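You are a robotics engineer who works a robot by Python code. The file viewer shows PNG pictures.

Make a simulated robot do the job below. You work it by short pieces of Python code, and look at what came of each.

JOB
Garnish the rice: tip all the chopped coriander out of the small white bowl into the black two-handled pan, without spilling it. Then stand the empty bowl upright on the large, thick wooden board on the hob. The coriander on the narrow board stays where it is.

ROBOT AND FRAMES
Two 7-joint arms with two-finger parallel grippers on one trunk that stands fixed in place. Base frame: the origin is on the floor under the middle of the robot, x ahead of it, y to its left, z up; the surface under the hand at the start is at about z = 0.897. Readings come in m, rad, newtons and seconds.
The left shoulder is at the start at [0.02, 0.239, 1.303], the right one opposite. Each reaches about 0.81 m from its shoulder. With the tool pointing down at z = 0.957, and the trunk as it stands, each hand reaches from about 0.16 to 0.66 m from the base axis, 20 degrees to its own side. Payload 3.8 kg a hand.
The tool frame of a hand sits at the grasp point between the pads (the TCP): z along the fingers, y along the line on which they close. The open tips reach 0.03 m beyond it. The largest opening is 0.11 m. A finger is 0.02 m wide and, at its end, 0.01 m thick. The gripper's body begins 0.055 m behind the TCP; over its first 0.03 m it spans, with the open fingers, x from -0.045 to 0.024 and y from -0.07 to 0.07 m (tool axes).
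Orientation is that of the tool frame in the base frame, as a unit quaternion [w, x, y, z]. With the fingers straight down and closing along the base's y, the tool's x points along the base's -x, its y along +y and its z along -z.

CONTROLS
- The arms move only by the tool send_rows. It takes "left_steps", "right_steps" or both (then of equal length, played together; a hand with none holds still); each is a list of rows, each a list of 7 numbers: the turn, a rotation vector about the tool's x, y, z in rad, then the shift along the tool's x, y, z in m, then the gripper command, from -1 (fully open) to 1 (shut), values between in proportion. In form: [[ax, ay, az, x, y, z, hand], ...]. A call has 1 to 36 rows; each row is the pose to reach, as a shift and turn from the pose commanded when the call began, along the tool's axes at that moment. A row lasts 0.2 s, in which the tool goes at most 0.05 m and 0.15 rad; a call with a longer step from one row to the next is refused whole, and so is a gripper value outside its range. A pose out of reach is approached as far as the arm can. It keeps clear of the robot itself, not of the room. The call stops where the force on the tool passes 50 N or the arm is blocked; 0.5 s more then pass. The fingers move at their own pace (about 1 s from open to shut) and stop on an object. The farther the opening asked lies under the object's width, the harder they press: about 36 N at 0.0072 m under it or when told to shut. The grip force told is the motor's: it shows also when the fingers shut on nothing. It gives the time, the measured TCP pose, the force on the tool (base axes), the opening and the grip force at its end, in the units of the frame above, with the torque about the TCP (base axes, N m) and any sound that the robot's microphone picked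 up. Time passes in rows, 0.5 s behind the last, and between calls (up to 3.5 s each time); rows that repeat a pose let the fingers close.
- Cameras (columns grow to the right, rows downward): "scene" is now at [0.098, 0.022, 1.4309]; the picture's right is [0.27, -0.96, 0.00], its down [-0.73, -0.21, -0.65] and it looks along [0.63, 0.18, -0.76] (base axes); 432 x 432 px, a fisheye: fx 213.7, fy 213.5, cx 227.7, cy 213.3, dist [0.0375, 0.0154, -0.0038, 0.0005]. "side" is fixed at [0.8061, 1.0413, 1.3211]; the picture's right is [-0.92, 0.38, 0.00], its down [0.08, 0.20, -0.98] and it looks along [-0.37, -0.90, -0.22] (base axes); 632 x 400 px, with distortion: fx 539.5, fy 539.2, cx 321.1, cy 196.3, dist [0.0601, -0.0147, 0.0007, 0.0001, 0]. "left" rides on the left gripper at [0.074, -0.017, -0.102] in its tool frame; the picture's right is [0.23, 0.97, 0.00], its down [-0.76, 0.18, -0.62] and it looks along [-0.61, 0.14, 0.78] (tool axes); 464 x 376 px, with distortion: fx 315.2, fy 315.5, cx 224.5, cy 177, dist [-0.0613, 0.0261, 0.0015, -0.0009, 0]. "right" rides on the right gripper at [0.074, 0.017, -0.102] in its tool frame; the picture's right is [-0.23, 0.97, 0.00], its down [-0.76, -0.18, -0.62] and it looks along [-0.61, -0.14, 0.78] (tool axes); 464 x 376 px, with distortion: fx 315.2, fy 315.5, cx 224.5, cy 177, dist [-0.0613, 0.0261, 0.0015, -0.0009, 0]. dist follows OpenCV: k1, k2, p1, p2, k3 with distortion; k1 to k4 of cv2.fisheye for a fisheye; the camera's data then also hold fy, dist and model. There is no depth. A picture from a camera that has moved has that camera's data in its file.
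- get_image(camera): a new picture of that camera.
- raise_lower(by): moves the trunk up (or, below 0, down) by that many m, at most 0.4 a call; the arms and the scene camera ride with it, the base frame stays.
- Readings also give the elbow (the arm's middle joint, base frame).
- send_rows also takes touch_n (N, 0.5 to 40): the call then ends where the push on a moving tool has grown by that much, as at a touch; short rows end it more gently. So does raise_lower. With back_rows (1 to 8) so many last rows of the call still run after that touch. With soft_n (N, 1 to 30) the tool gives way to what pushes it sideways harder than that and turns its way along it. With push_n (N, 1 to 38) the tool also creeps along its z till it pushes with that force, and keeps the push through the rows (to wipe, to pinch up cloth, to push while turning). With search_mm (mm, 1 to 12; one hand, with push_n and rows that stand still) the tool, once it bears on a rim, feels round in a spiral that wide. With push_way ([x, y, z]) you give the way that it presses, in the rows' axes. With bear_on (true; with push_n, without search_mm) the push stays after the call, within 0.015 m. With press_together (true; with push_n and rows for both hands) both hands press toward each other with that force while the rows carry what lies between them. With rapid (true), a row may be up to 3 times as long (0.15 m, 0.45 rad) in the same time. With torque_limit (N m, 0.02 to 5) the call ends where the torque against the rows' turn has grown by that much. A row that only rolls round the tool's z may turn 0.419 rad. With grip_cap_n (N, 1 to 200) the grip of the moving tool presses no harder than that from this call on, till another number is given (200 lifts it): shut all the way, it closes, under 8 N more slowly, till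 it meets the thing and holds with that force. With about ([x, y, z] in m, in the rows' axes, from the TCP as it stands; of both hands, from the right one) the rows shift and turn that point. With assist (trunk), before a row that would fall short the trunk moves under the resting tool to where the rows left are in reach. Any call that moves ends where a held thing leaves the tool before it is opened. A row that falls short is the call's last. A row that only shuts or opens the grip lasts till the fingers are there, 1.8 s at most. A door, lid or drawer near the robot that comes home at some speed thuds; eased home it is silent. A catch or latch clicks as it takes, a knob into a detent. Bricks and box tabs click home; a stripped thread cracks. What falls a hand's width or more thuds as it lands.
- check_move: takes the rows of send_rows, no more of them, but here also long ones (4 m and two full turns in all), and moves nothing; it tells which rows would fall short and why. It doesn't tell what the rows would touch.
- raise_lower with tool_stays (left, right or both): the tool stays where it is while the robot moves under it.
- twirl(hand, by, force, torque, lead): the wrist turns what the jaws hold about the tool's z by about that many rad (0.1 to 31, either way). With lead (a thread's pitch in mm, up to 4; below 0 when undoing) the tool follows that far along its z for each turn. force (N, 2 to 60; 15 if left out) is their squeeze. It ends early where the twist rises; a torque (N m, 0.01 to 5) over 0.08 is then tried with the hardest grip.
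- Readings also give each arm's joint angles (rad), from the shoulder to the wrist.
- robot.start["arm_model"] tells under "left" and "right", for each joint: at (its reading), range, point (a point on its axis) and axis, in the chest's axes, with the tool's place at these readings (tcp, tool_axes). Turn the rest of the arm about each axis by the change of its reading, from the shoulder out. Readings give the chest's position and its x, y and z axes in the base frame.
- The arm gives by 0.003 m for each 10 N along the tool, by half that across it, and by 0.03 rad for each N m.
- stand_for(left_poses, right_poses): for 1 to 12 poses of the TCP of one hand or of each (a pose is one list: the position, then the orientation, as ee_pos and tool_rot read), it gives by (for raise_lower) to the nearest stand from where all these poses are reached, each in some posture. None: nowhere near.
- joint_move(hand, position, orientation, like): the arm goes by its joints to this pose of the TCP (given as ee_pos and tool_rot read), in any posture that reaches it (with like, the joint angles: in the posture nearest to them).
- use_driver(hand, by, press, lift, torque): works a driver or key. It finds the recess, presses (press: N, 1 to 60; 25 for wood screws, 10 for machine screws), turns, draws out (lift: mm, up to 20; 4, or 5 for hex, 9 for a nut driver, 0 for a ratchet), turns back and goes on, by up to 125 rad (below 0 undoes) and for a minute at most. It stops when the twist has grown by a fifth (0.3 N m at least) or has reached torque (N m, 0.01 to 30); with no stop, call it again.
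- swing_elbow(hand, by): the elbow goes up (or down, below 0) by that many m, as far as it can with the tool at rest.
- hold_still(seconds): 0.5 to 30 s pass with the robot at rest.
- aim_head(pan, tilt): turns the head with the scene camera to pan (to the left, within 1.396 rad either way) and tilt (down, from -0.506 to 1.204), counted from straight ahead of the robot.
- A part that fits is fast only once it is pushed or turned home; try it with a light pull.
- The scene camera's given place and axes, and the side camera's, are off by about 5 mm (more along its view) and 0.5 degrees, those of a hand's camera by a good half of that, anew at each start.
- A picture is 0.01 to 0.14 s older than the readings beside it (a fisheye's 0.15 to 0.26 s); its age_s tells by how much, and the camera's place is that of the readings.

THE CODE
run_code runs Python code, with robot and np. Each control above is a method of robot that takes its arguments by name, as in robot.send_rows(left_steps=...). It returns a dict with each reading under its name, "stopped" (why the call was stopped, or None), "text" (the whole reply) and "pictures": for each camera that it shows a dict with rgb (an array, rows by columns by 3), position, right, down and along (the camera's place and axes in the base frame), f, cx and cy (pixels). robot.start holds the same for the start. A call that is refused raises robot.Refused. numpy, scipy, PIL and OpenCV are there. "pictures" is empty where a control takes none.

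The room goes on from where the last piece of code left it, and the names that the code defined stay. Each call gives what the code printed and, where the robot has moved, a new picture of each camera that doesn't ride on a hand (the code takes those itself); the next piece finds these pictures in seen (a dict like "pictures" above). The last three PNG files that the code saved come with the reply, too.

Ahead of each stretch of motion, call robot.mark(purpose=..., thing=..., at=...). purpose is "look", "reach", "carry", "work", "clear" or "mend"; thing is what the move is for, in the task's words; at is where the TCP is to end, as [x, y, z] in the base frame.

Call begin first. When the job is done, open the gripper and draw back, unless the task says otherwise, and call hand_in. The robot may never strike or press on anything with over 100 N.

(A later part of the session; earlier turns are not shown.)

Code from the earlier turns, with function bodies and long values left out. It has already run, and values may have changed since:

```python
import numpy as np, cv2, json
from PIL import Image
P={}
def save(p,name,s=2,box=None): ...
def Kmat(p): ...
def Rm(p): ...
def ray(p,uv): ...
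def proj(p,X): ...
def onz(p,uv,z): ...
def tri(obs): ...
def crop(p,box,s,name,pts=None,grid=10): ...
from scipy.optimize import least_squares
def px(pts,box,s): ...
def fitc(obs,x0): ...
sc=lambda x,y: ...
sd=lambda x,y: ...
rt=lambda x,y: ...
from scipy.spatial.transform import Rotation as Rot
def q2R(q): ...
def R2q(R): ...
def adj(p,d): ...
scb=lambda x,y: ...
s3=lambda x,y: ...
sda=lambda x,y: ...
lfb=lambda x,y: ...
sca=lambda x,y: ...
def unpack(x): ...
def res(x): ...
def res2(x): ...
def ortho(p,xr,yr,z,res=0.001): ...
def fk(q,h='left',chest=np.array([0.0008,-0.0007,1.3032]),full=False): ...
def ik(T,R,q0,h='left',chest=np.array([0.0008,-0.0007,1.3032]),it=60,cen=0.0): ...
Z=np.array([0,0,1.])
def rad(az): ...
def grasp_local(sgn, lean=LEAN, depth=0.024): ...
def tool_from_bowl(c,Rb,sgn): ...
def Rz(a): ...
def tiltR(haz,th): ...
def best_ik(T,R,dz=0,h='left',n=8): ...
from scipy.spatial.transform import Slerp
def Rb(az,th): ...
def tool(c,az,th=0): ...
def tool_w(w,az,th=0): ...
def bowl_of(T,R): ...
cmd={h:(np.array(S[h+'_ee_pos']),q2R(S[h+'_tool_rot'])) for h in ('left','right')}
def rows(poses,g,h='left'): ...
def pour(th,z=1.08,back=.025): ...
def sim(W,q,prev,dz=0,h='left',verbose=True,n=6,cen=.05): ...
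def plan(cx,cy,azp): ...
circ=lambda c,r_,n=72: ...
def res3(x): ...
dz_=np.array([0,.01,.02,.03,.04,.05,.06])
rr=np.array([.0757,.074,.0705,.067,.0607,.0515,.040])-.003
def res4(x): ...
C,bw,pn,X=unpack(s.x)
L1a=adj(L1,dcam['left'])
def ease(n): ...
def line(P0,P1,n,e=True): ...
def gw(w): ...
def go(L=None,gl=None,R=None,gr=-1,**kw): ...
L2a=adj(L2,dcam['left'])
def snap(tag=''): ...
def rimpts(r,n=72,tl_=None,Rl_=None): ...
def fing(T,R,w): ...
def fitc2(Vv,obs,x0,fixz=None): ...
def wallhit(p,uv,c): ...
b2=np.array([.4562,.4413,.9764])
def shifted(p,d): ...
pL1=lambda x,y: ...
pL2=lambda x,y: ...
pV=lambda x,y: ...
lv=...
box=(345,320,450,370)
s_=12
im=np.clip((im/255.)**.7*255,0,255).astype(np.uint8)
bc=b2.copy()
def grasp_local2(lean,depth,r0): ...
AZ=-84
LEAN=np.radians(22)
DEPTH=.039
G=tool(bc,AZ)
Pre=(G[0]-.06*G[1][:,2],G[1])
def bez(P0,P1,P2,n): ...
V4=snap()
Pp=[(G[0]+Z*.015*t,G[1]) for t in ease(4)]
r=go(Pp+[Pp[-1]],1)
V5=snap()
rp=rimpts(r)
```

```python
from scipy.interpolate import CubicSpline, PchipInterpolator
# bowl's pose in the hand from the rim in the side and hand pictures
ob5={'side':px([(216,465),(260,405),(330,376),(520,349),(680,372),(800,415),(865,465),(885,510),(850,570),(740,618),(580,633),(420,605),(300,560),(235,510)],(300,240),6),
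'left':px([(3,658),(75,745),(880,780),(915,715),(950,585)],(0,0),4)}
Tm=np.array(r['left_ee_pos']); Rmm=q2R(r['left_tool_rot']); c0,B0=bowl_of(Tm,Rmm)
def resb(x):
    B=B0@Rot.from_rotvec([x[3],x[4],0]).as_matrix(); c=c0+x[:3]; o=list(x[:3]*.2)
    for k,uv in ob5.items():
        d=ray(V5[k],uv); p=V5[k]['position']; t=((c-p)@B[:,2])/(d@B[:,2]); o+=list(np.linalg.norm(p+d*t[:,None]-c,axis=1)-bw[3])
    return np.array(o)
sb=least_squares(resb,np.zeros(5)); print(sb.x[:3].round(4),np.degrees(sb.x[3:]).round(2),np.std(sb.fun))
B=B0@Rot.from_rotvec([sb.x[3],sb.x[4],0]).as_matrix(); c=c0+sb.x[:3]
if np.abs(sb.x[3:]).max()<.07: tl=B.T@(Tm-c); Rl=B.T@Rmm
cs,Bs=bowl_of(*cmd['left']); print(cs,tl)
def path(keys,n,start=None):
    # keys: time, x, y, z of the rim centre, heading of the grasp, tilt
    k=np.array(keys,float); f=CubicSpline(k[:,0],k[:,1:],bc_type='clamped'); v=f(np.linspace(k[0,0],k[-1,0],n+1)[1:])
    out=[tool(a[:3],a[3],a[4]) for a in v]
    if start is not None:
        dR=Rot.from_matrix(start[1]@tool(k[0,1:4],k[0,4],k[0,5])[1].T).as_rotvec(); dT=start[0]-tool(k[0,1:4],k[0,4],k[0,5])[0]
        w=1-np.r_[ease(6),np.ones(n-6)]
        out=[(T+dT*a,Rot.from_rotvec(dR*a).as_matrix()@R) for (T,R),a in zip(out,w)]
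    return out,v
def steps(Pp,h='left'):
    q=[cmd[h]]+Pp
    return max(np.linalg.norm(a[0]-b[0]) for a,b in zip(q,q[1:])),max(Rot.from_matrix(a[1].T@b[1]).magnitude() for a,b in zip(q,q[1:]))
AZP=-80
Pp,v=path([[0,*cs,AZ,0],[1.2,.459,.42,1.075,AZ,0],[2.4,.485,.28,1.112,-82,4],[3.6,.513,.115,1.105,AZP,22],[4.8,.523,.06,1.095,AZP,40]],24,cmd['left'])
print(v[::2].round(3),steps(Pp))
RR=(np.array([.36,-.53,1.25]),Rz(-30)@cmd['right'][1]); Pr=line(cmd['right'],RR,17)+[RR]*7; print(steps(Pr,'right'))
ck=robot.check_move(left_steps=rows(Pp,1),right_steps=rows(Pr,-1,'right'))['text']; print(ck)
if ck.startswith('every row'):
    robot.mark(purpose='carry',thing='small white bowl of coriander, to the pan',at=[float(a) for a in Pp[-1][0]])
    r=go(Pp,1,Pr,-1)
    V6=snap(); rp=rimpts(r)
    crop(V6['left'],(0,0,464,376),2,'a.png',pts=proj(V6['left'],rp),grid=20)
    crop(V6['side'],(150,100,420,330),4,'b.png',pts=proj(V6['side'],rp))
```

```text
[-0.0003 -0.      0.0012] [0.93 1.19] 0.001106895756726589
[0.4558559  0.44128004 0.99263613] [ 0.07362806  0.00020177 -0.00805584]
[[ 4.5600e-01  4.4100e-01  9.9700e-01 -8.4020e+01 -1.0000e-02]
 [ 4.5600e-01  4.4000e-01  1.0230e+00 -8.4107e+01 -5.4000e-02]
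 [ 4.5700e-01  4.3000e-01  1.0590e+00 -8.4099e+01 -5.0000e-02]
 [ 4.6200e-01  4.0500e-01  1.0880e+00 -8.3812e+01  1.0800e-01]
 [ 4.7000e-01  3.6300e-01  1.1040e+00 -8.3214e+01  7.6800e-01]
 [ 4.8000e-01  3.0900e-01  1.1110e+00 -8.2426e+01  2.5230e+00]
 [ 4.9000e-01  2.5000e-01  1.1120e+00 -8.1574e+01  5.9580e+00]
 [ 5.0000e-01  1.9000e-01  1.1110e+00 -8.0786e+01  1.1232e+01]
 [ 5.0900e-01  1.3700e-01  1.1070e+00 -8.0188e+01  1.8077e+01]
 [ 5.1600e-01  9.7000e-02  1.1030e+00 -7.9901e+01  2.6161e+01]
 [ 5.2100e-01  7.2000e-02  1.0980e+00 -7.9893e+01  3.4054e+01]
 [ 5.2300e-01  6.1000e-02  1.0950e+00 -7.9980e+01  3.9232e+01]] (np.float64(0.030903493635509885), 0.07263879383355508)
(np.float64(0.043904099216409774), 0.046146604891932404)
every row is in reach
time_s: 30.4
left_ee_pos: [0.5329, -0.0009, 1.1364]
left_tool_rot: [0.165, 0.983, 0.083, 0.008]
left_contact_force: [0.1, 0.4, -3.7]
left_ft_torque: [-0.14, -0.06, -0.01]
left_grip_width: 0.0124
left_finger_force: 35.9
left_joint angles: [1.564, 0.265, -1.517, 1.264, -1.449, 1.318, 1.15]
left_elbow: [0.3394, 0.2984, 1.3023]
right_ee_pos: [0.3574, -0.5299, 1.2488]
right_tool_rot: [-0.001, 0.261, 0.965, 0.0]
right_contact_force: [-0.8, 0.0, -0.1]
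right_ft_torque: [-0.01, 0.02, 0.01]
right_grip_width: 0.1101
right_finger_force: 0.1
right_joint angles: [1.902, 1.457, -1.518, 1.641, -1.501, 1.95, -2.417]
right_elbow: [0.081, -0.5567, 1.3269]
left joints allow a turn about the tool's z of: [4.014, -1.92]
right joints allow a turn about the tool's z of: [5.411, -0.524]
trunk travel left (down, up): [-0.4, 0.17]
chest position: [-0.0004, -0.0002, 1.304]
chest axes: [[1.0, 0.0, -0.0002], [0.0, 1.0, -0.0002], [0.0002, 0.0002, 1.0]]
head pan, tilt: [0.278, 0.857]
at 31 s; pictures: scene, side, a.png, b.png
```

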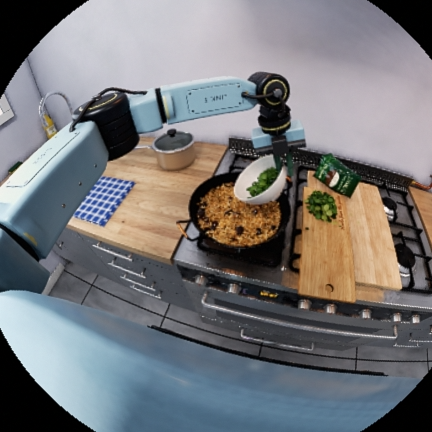

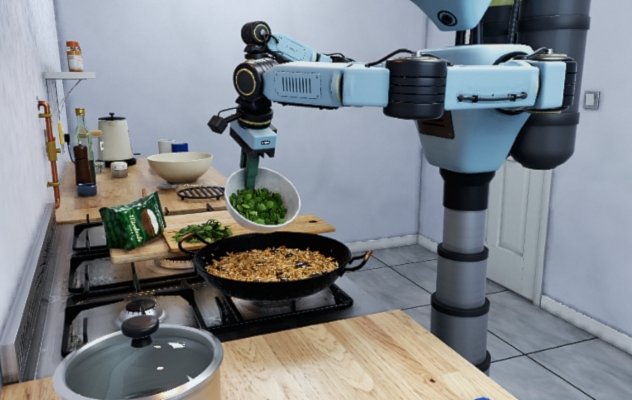

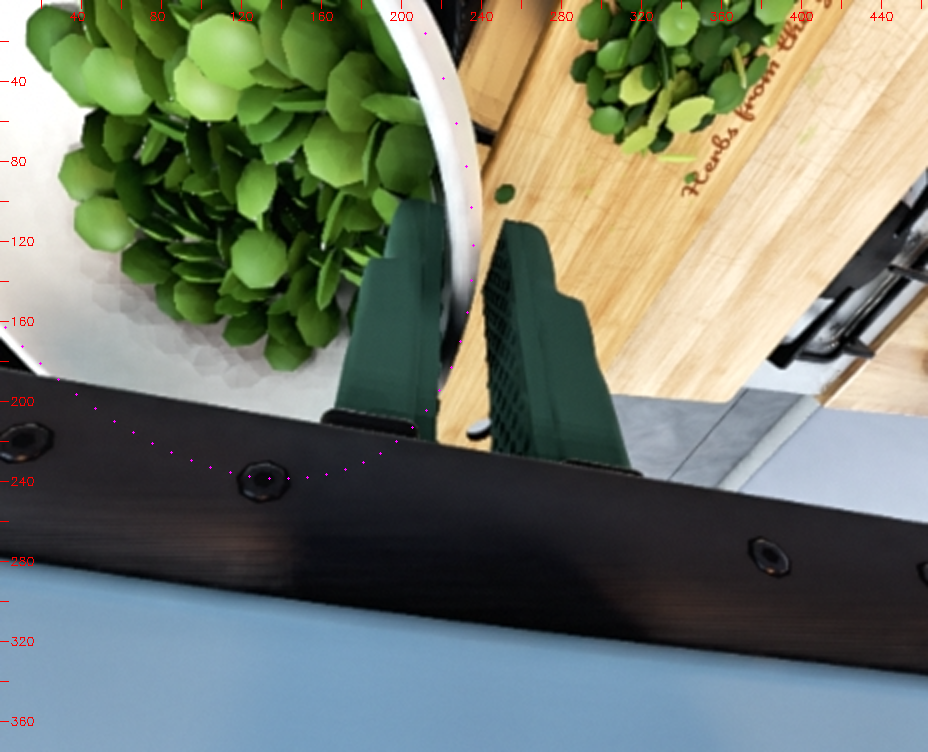

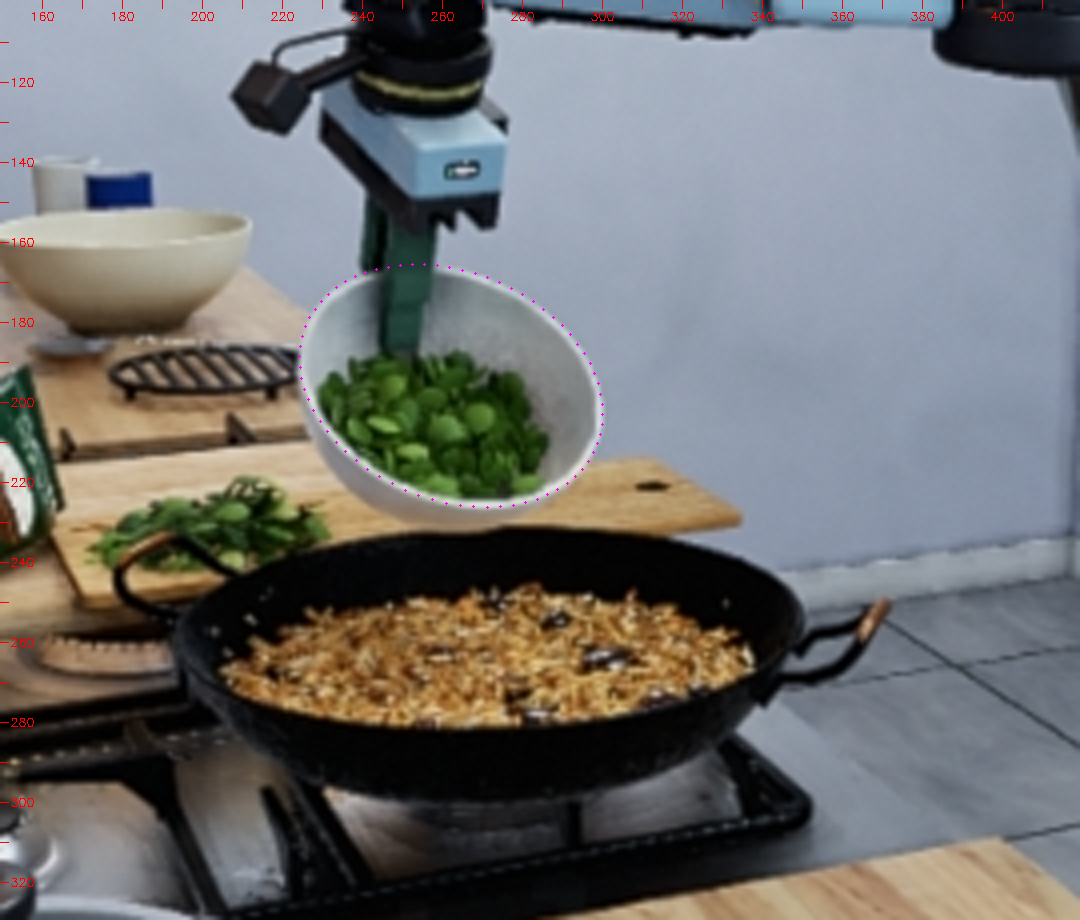

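```python
Pp,v=path([[0,.523,.06,1.095,AZP,40],[1.4,.523,.062,1.08,AZP,62],[3.0,.521,.072,1.074,AZP,84],[4.6,.517,.094,1.073,AZP,104],[6.4,.512,.12,1.074,AZP,125]],32,cmd['left'])
print(steps(Pp))
ck=robot.check_move(left_steps=rows(Pp,1))['text']; print(ck)
if ck.startswith('every row'):
    robot.mark(purpose='work',thing='tip the coriander into the black pan',at=[float(a) for a in Pp[-1][0]])
    r=go(Pp,1)
    V7=snap(); rp=rimpts(r)
    crop(V7['left'],(0,0,464,376),2,'a.png',grid=20)
    crop(V7['side'],(150,130,420,360),4,'b.png')
    crop(V7['scene'],(150,130,320,290),6,'c.png')
```

```text
(np.float64(0.008112967065664502), 0.07443919802923822)
every row is in reach
time_s: 37.9
left_ee_pos: [0.5062, 0.1559, 1.1385]
left_tool_rot: [0.786, 0.613, 0.046, 0.067]
left_contact_force: [0.2, 1.0, -3.0]
left_ft_torque: [0.21, 0.02, 0.0]
left_grip_width: 0.0124
left_finger_force: 36.0
left_joint angles: [0.59, 0.646, -0.599, 1.4, -0.51, 1.061, -0.077]
left_elbow: [0.1906, 0.4171, 1.0924]
right_ee_pos: [0.3579, -0.5299, 1.2485]
right_tool_rot: [-0.001, 0.261, 0.965, 0.0]
right_contact_force: [-0.6, 0.0, 0.2]
right_ft_torque: [-0.01, -0.01, 0.02]
right_grip_width: 0.1101
right_finger_force: 0.1
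right_joint angles: [1.904, 1.457, -1.517, 1.642, -1.501, 1.951, -2.417]
right_elbow: [0.081, -0.5567, 1.3269]
left joints allow a turn about the tool's z of: [3.316, -3.84]
trunk travel left (down, up): [-0.4, 0.17]
chest position: [-0.0005, -0.0003, 1.3035]
chest axes: [[1.0, 0.0, -0.0002], [0.0, 1.0, -0.0001], [0.0002, 0.0001, 1.0]]
head pan, tilt: [0.278, 0.857]
at 38 s; pictures: scene, side, a.png, b.png, c.png
```

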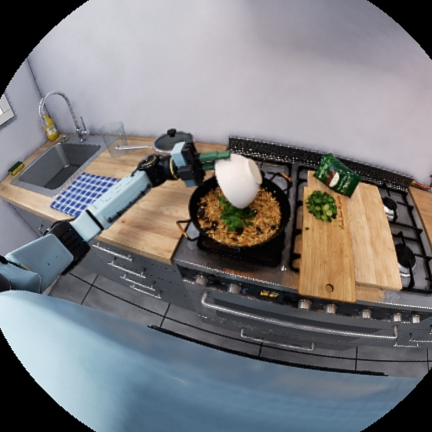

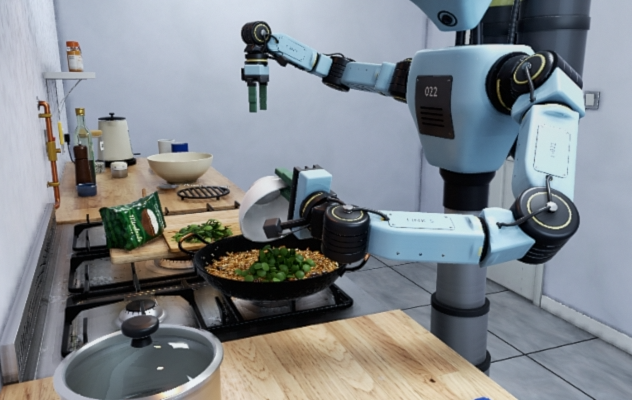

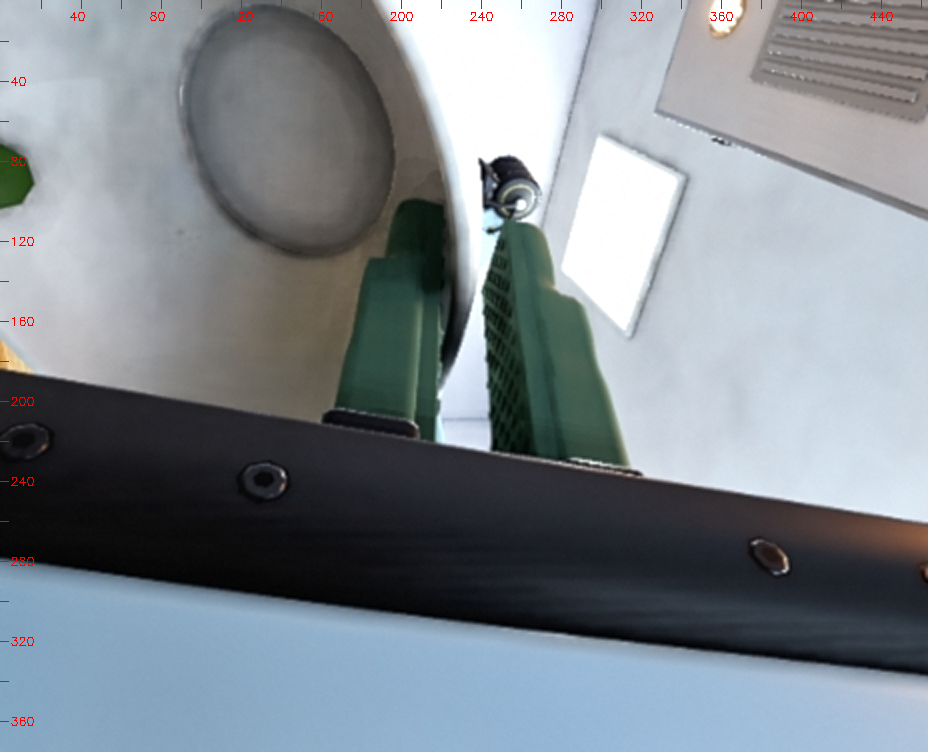

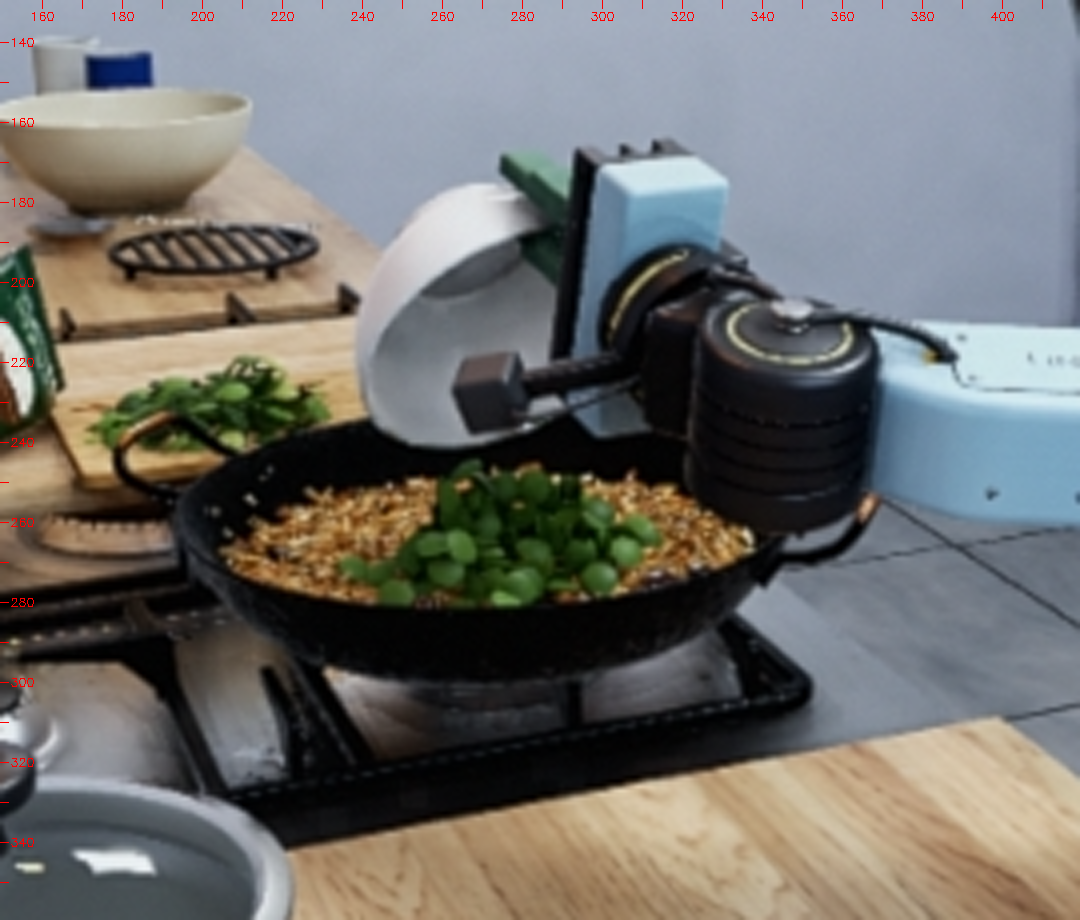

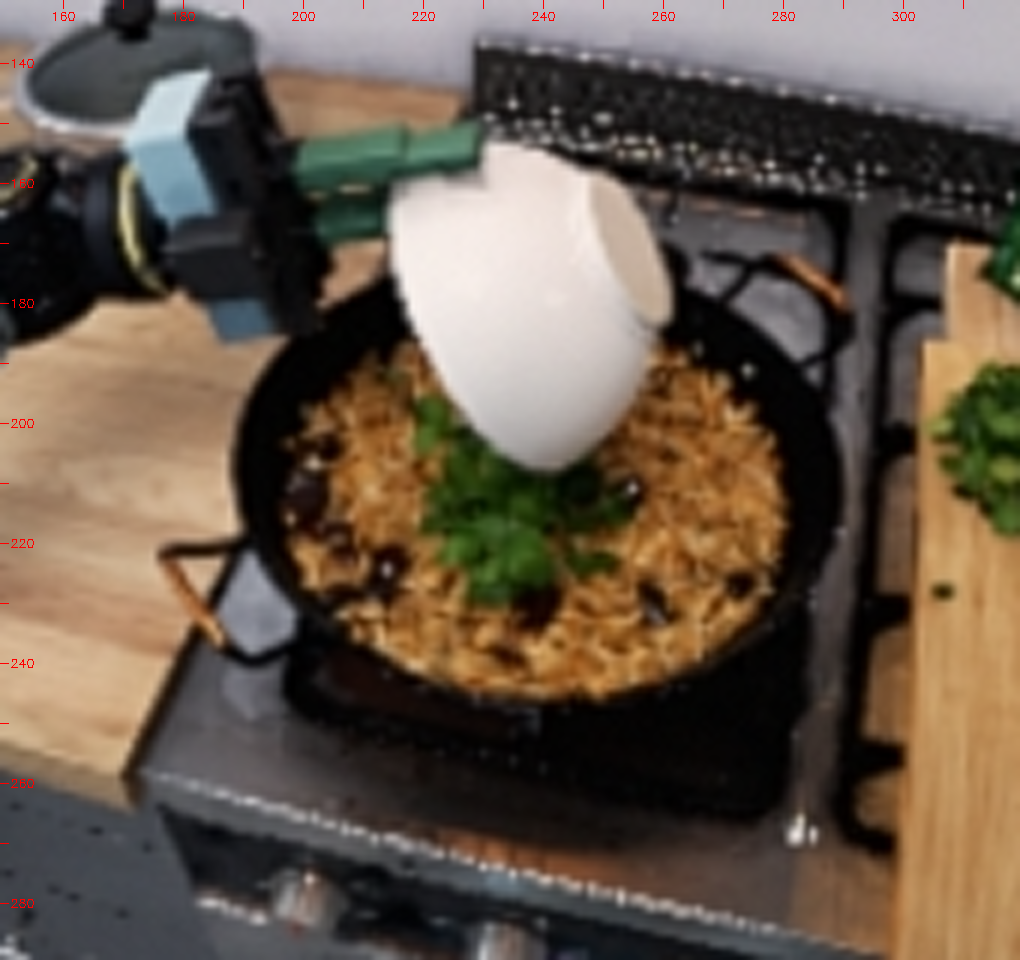

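```python
V8=snap()
crop(V8['left'],(0,0,464,376),2,'a.png',grid=20)
crop(V8['side'],(220,160,340,290),8,'b.png')
c,B=bowl_of(np.array(r['left_ee_pos']),q2R(r['left_tool_rot']))
d=ray(V7['left'],[(3,88)])[0]
for t in np.arange(.1,.25,.001):
    Y=B.T@(V7['left']['position']+d*t-c)
    if Y[2]<0 and np.hypot(*Y[:2])>np.interp(-Y[2],dz_,rr)-.003 and Y[0]<0: break
print(Y.round(3),proj(V8['side'],c+B@Y))
```

```text
[-0.061 -0.022 -0.02 ] [[275.93662098 224.77048849]]
at 38 s; pictures: a.png, b.png
```

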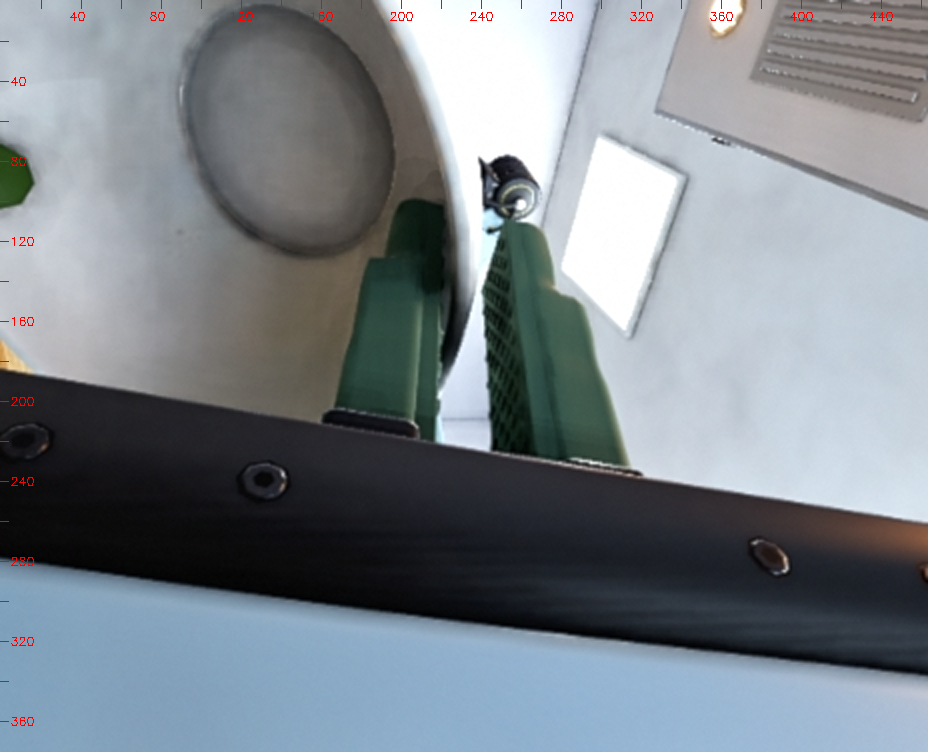

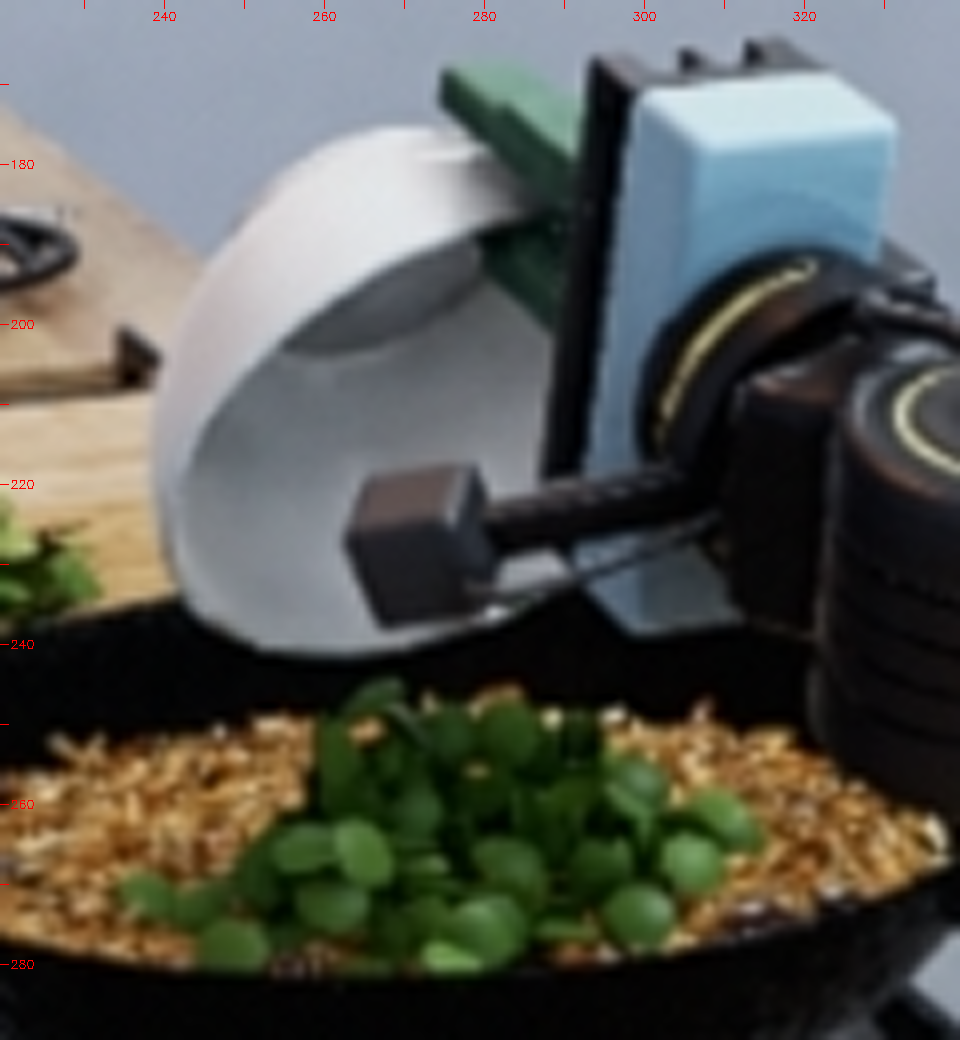

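```python
Pp,v=path([[0,.512,.12,1.074,AZP,125],[1.4,.511,.135,1.104,AZP,148]],7,cmd['left'])
print(steps(Pp))
ck=robot.check_move(left_steps=rows(Pp,1))['text']; print(ck)
if ck.startswith('every row'):
    robot.mark(purpose='work',thing='tip the last coriander into the black pan',at=[float(a) for a in Pp[-1][0]])
    r=go(Pp,1)
    V9=snap(); rp=rimpts(r)
    crop(V9['left'],(0,0,464,376),2,'a.png',grid=20)
    crop(V9['side'],(150,130,420,360),4,'b.png')
    crop(V9['scene'],(150,130,320,290),6,'c.png')
```

```text
(np.float64(0.008338677078247803), 0.08543463014864365)
every row is in reach
time_s: 39.9
left_ee_pos: [0.5013, 0.1924, 1.1482]
left_tool_rot: [0.892, 0.444, 0.033, 0.078]
left_contact_force: [-0.4, 0.2, -3.5]
left_ft_torque: [0.22, 0.05, 0.01]
left_grip_width: 0.0123
left_finger_force: 35.9
left_joint angles: [0.496, 0.496, -0.426, 1.236, -0.276, 1.3, -0.236]
left_elbow: [0.179, 0.3801, 1.0623]
right_ee_pos: [0.3579, -0.5299, 1.2485]
right_tool_rot: [-0.001, 0.261, 0.965, 0.0]
right_contact_force: [-0.2, -0.8, -0.3]
right_ft_torque: [0.03, 0.01, -0.01]
right_grip_width: 0.1101
right_finger_force: 0.1
right_joint angles: [1.904, 1.457, -1.517, 1.642, -1.501, 1.951, -2.417]
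right_elbow: [0.081, -0.5567, 1.3269]
left joints allow a turn about the tool's z of: [3.142, -3.84]
trunk travel left (down, up): [-0.4, 0.17]
chest position: [-0.0005, -0.0004, 1.3035]
chest axes: [[1.0, 0.0, -0.0002], [0.0, 1.0, 0.0], [0.0002, 0.0, 1.0]]
head pan, tilt: [0.278, 0.857]
at 40 s; pictures: scene, side, a.png, b.png, c.png
```

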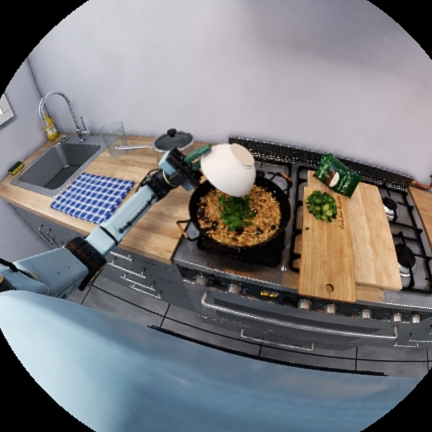

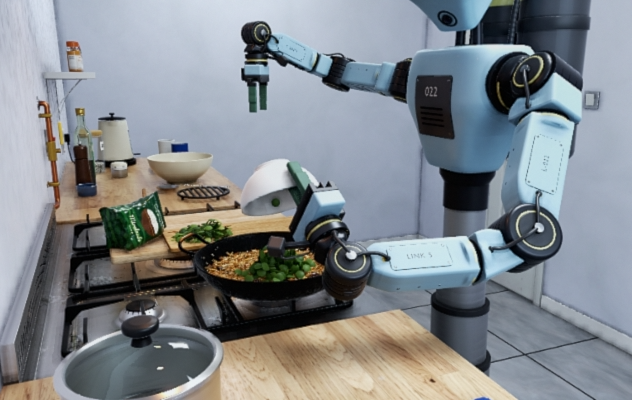

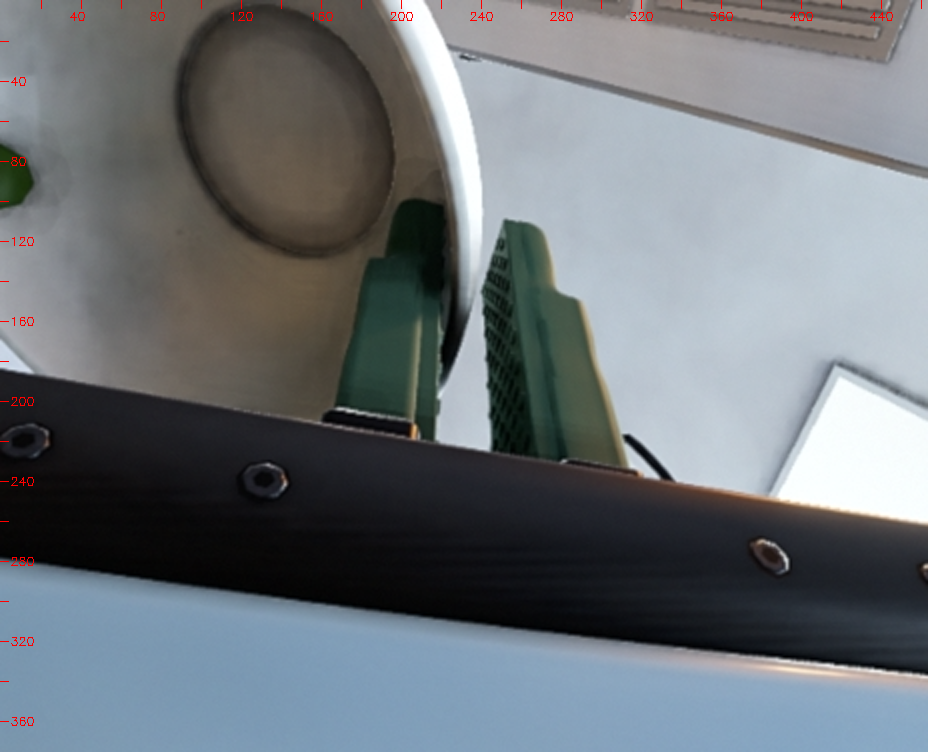

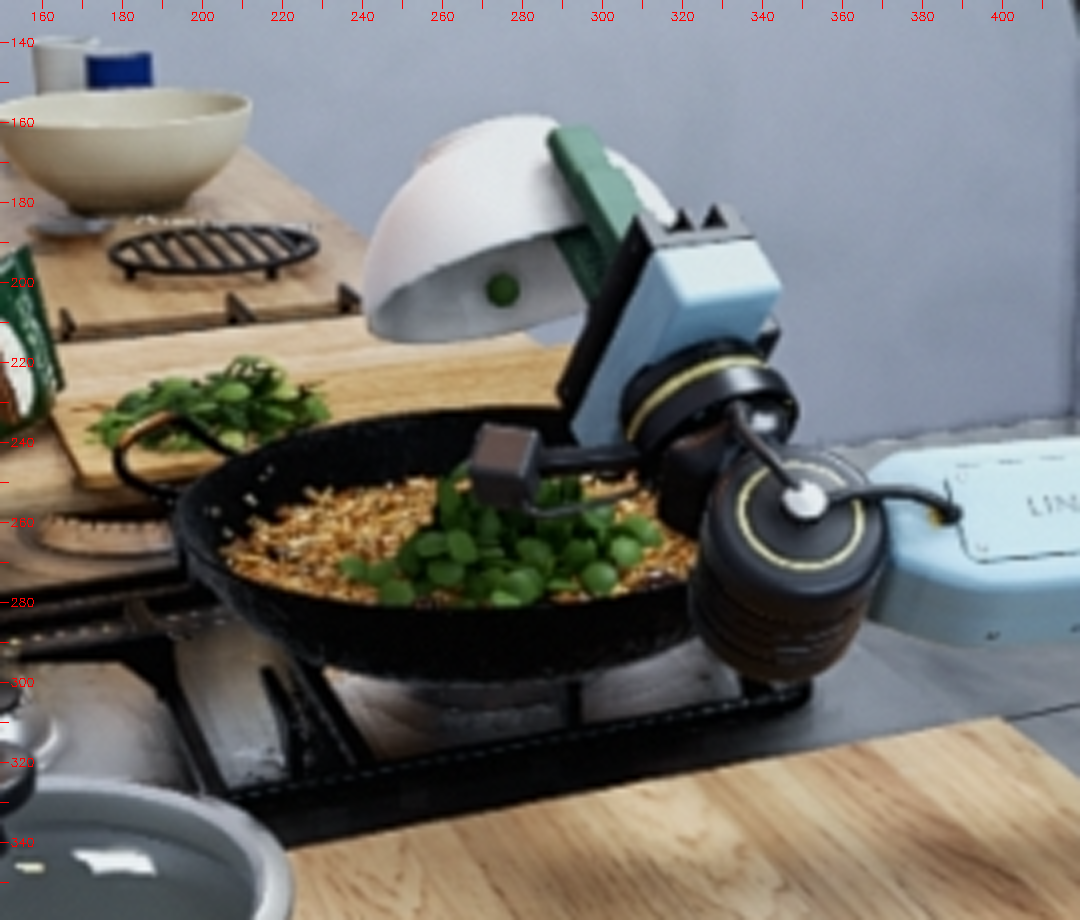

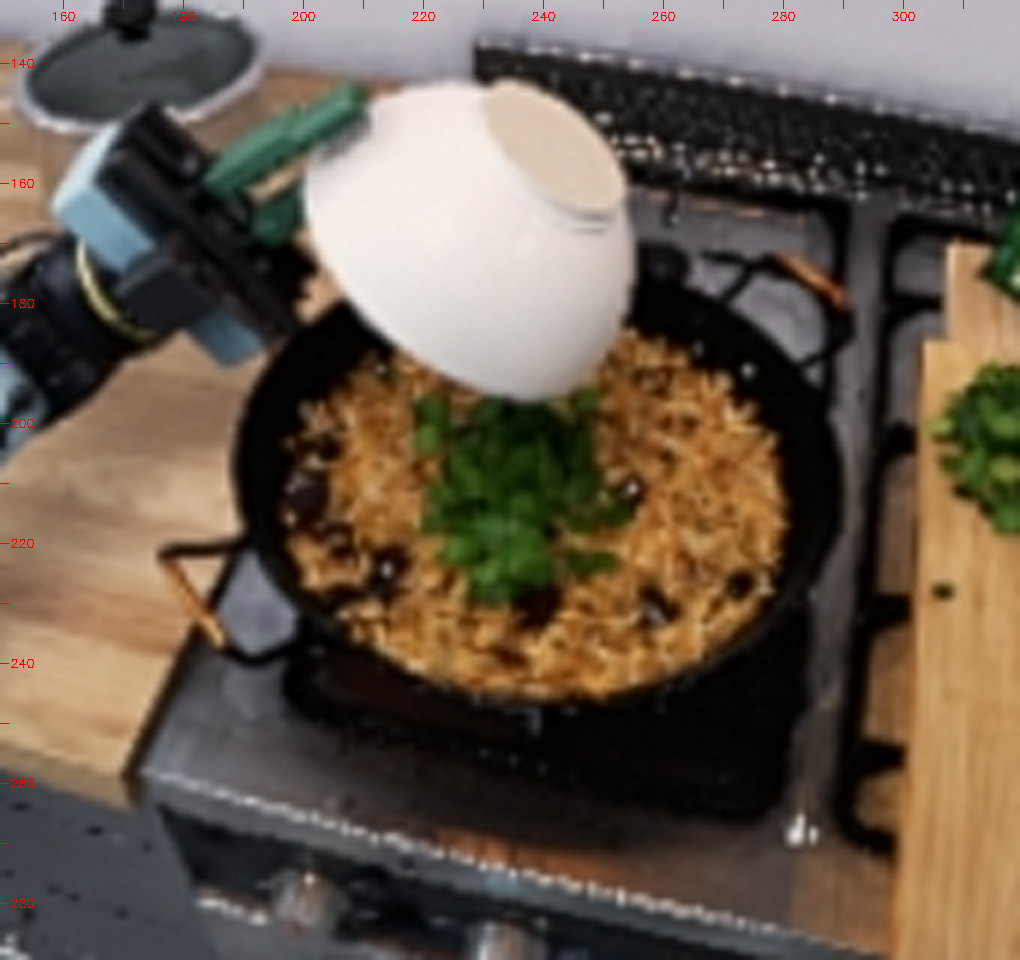

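```python
Hh=rad(AZP+180); cc=np.array([.511,.135,1.104])
Pp=[tool(cc+a*Hh+b*Z,AZP,th) for a,b,th in ((.025,.008,151),(-.010,.014,153),(.025,.010,154),(-.010,.014,154),(0,.012,154))]
print(steps(Pp))
ck=robot.check_move(left_steps=rows(Pp,1))['text']; print(ck)
if ck.startswith('every row'):
    robot.mark(purpose='work',thing='shake the last coriander leaf into the black pan',at=[float(a) for a in Pp[-1][0]])
    r=go(Pp,1,rapid=True)
    V10=snap(); rp=rimpts(r)
    crop(V10['left'],(0,0,464,376),2,'a.png',grid=20)
    crop(V10['side'],(150,130,420,360),4,'b.png')
    crop(V10['scene'],(150,130,320,290),6,'c.png')
```

```text
(np.float64(0.03605986532479231), 0.05235987755982968)
every row is in reach
time_s: 41.9
left_ee_pos: [0.4995, 0.1972, 1.1557]
left_tool_rot: [0.913, 0.398, 0.027, 0.081]
left_contact_force: [-0.5, -0.3, -3.1]
left_ft_torque: [0.25, 0.02, 0.0]
left_grip_width: 0.0124
left_finger_force: 35.8
left_joint angles: [0.487, 0.452, -0.391, 1.213, -0.227, 1.342, -0.255]
left_elbow: [0.1819, 0.3692, 1.0533]
right_ee_pos: [0.3579, -0.5303, 1.2483]
right_tool_rot: [-0.001, 0.261, 0.965, 0.0]
right_contact_force: [0.0, 0.1, 1.0]
right_ft_torque: [0.01, 0.0, 0.0]
right_grip_width: 0.1101
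right_finger_force: 0.0
right_joint angles: [1.902, 1.457, -1.517, 1.642, -1.503, 1.951, -2.417]
right_elbow: [0.081, -0.5567, 1.3269]
left joints allow a turn about the tool's z of: [3.142, -3.84]
trunk travel left (down, up): [-0.4, 0.17]
chest position: [-0.0004, -0.0007, 1.3035]
chest axes: [[1.0, 0.0, -0.0003], [0.0, 1.0, 0.0003], [0.0003, -0.0003, 1.0]]
head pan, tilt: [0.278, 0.857]
at 42 s; pictures: scene, side, a.png, b.png, c.png
```

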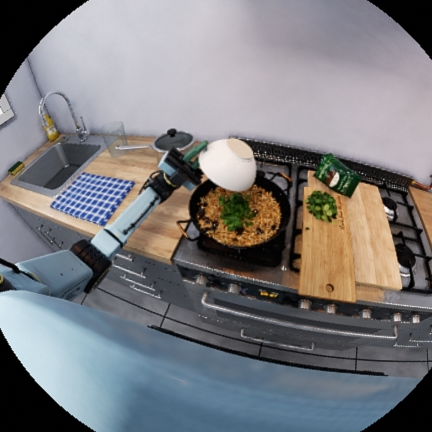

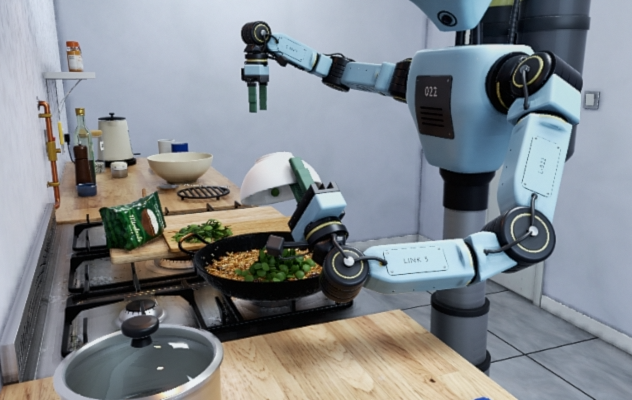

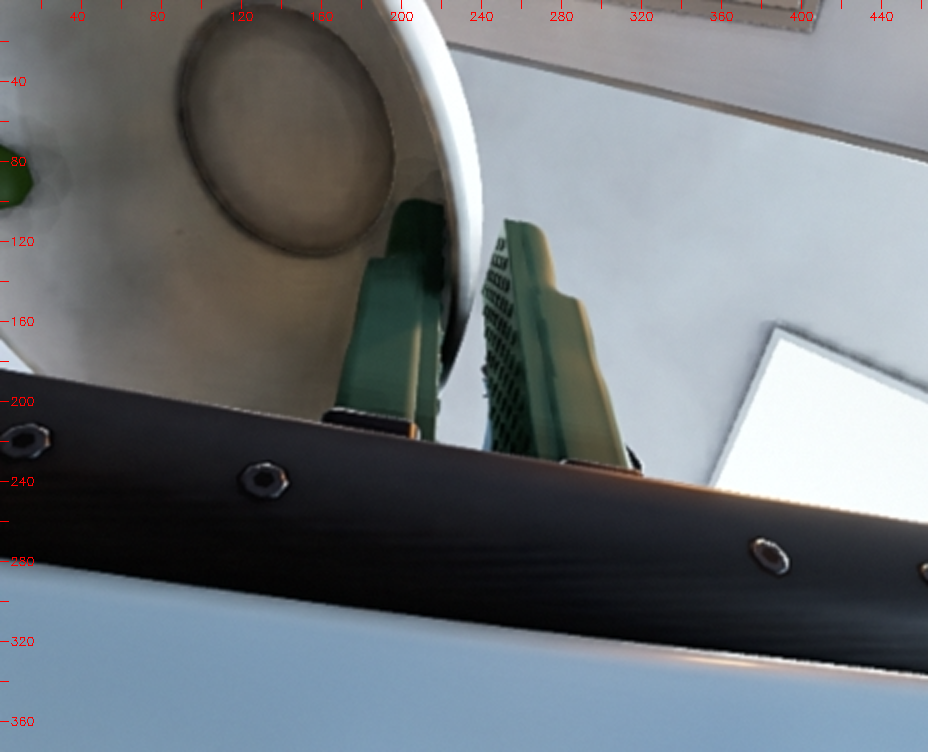

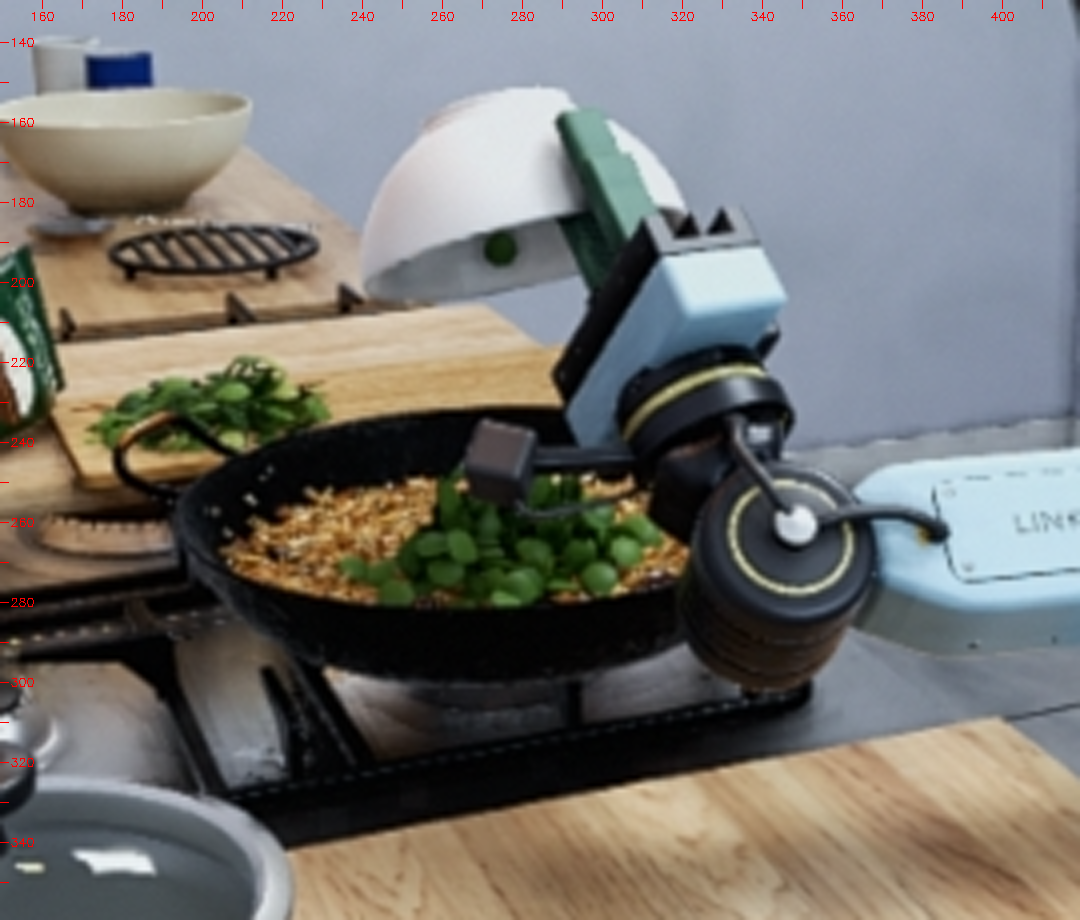

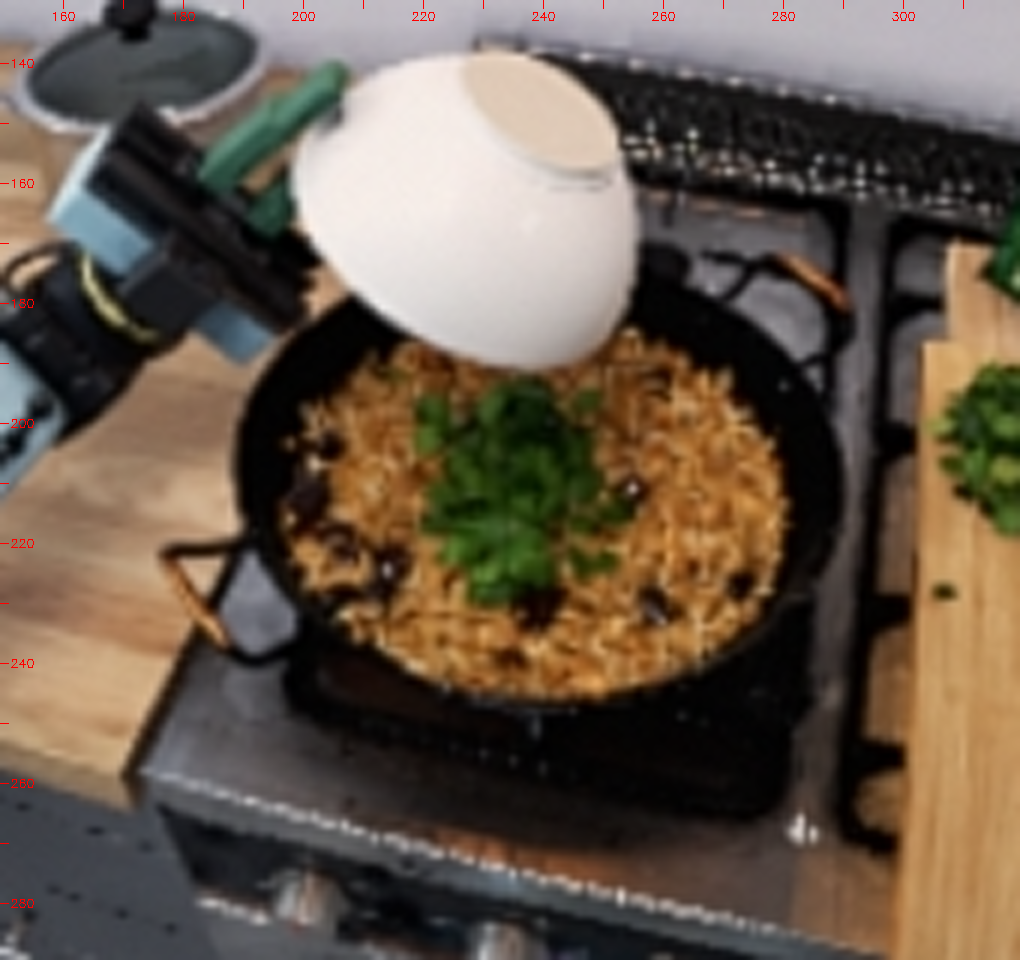

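```python
Tm=np.array(r['left_ee_pos']); Rmm=q2R(r['left_tool_rot']); c,B=bowl_of(Tm,Rmm)
Xl,e=tri([(V10['left'],(0,88)),(V10['side'],px([(500,247)],(150,130),4)[0])]); lb=B.T@(Xl-c); print(Xl.round(3),lb.round(4),np.hypot(*lb[:2]),e)
er=np.r_[lb[:2]/np.hypot(*lb[:2]),0]; nb=-er*np.cos(np.radians(24))+Z*np.sin(np.radians(24))
import itertools
hp=[(np.array(p),0.) for p in itertools.product((-.045,.024),(-.075,0,.075),(-.055,-.125))]+[(np.array([.08,-.017,-.11]),.025),(np.array([0,0,-.14]),.045),(np.array([0,0,-.19]),.062)]
obst=np.vstack([circ(pn[:3],pn[3]),[[.372,.218,1.008],[.35,.19,1.005],[.395,.245,1.005]],circ([pn[0],pn[1],.975],.06,12),[[pn[0],pn[1],.99]]])
def clear(T,R):
    return min(min(np.linalg.norm(obst-(T+R@p),axis=1).min(),(T+R@p)[2]-.93)-rad_ for p,rad_ in hp)
def rolled(leaf,az,th,roll):
    R=Rb(az,th)@Rl@Rz(roll); B=R@Rl.T; c=np.array(leaf)-B@lb
    return c+B@tl,R
print('now',clear(*cmd['left']),(B@nb).round(2))
qn=np.array(r['left_joint angles'])
for az,th,roll,z in ((-80,154,70,1.19),(-80,154,-70,1.19),(-70,154,70,1.19),(-70,154,-70,1.19),(-70,160,-60,1.19),(-70,160,60,1.19),(-80,180,0,1.24)):
    T,R=rolled([.505,.085,z],az,th,roll); c_,B_=bowl_of(T,R)
    o=sim([(T,R)],qn,cmd['left'],verbose=False,cen=.01)[0]
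    print(az,th,roll,'c',c_.round(3),'n',(B_@nb).round(2),'axis',B_[:,2].round(2),'clear',round(clear(T,R),3),'W',(T-.19*R[:,2]).round(3),o[0].round(2),round(o[1],4))
```

```text
[0.502 0.075 1.104] [-0.058  -0.0187 -0.0152] 0.060940726473354426 [array([-1. , -2.5]), array([ 0.7, -0.1])]
now 0.0267472164386372 [0.11 0.99 0.02]
-80 154 70 c [0.458 0.127 1.19 ] n [-0.66  0.74 -0.13] axis [ 0.24  0.64 -0.73] clear 0.014 W [0.365 0.282 1.065] [ 0.09  0.3  -0.11  1.85 -0.55  1.1  -1.23] 0.0
-80 154 -70 c [0.553 0.118 1.166] n [ 0.64  0.6  -0.49] axis [-0.43  0.55 -0.72] clear 0.02 W [0.593 0.296 1.042] [ 1.11  0.12 -0.73  0.09 -0.08  1.77  0.85] 0.0084
-70 154 70 c [0.451 0.118 1.19 ] n [-0.78  0.61 -0.13] axis [ 0.12  0.67 -0.73] clear 0.016 W [0.333 0.255 1.065] [-0.    0.23 -0.12  1.97 -0.64  0.94 -1.34] 0.0
-70 154 -70 c [0.546 0.126 1.166] n [ 0.52  0.7  -0.49] axis [-0.51  0.46 -0.72] clear 0.021 W [0.555 0.308 1.042] [ 0.83  0.35 -0.67  0.75 -0.02  1.35  0.75] 0.0
-70 160 -60 c [0.544 0.13  1.17 ] n [ 0.5   0.74 -0.45] axis [-0.45  0.36 -0.82] clear 0.014 W [0.549 0.305 1.036] [ 0.79  0.33 -0.59  0.78  0.    1.39  0.57] 0.0
-70 160 60 c [0.456 0.124 1.189] n [-0.71  0.69 -0.16] axis [ 0.14  0.54 -0.83] clear 0.005 W [0.344 0.258 1.054] [ 0.02  0.21 -0.11  1.9  -0.52  1.   -1.24] 0.0
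-80 180 0 c [0.513 0.145 1.225] n [ 0.13  0.9  -0.41] axis [-0.  0. -1.] clear 0.015 W [0.492 0.285 1.055] [ 0.5   0.28 -0.26  1.27  0.01  1.34 -0.27] 0.0
at 42 s; pictures: none, as the robot has not moved
```

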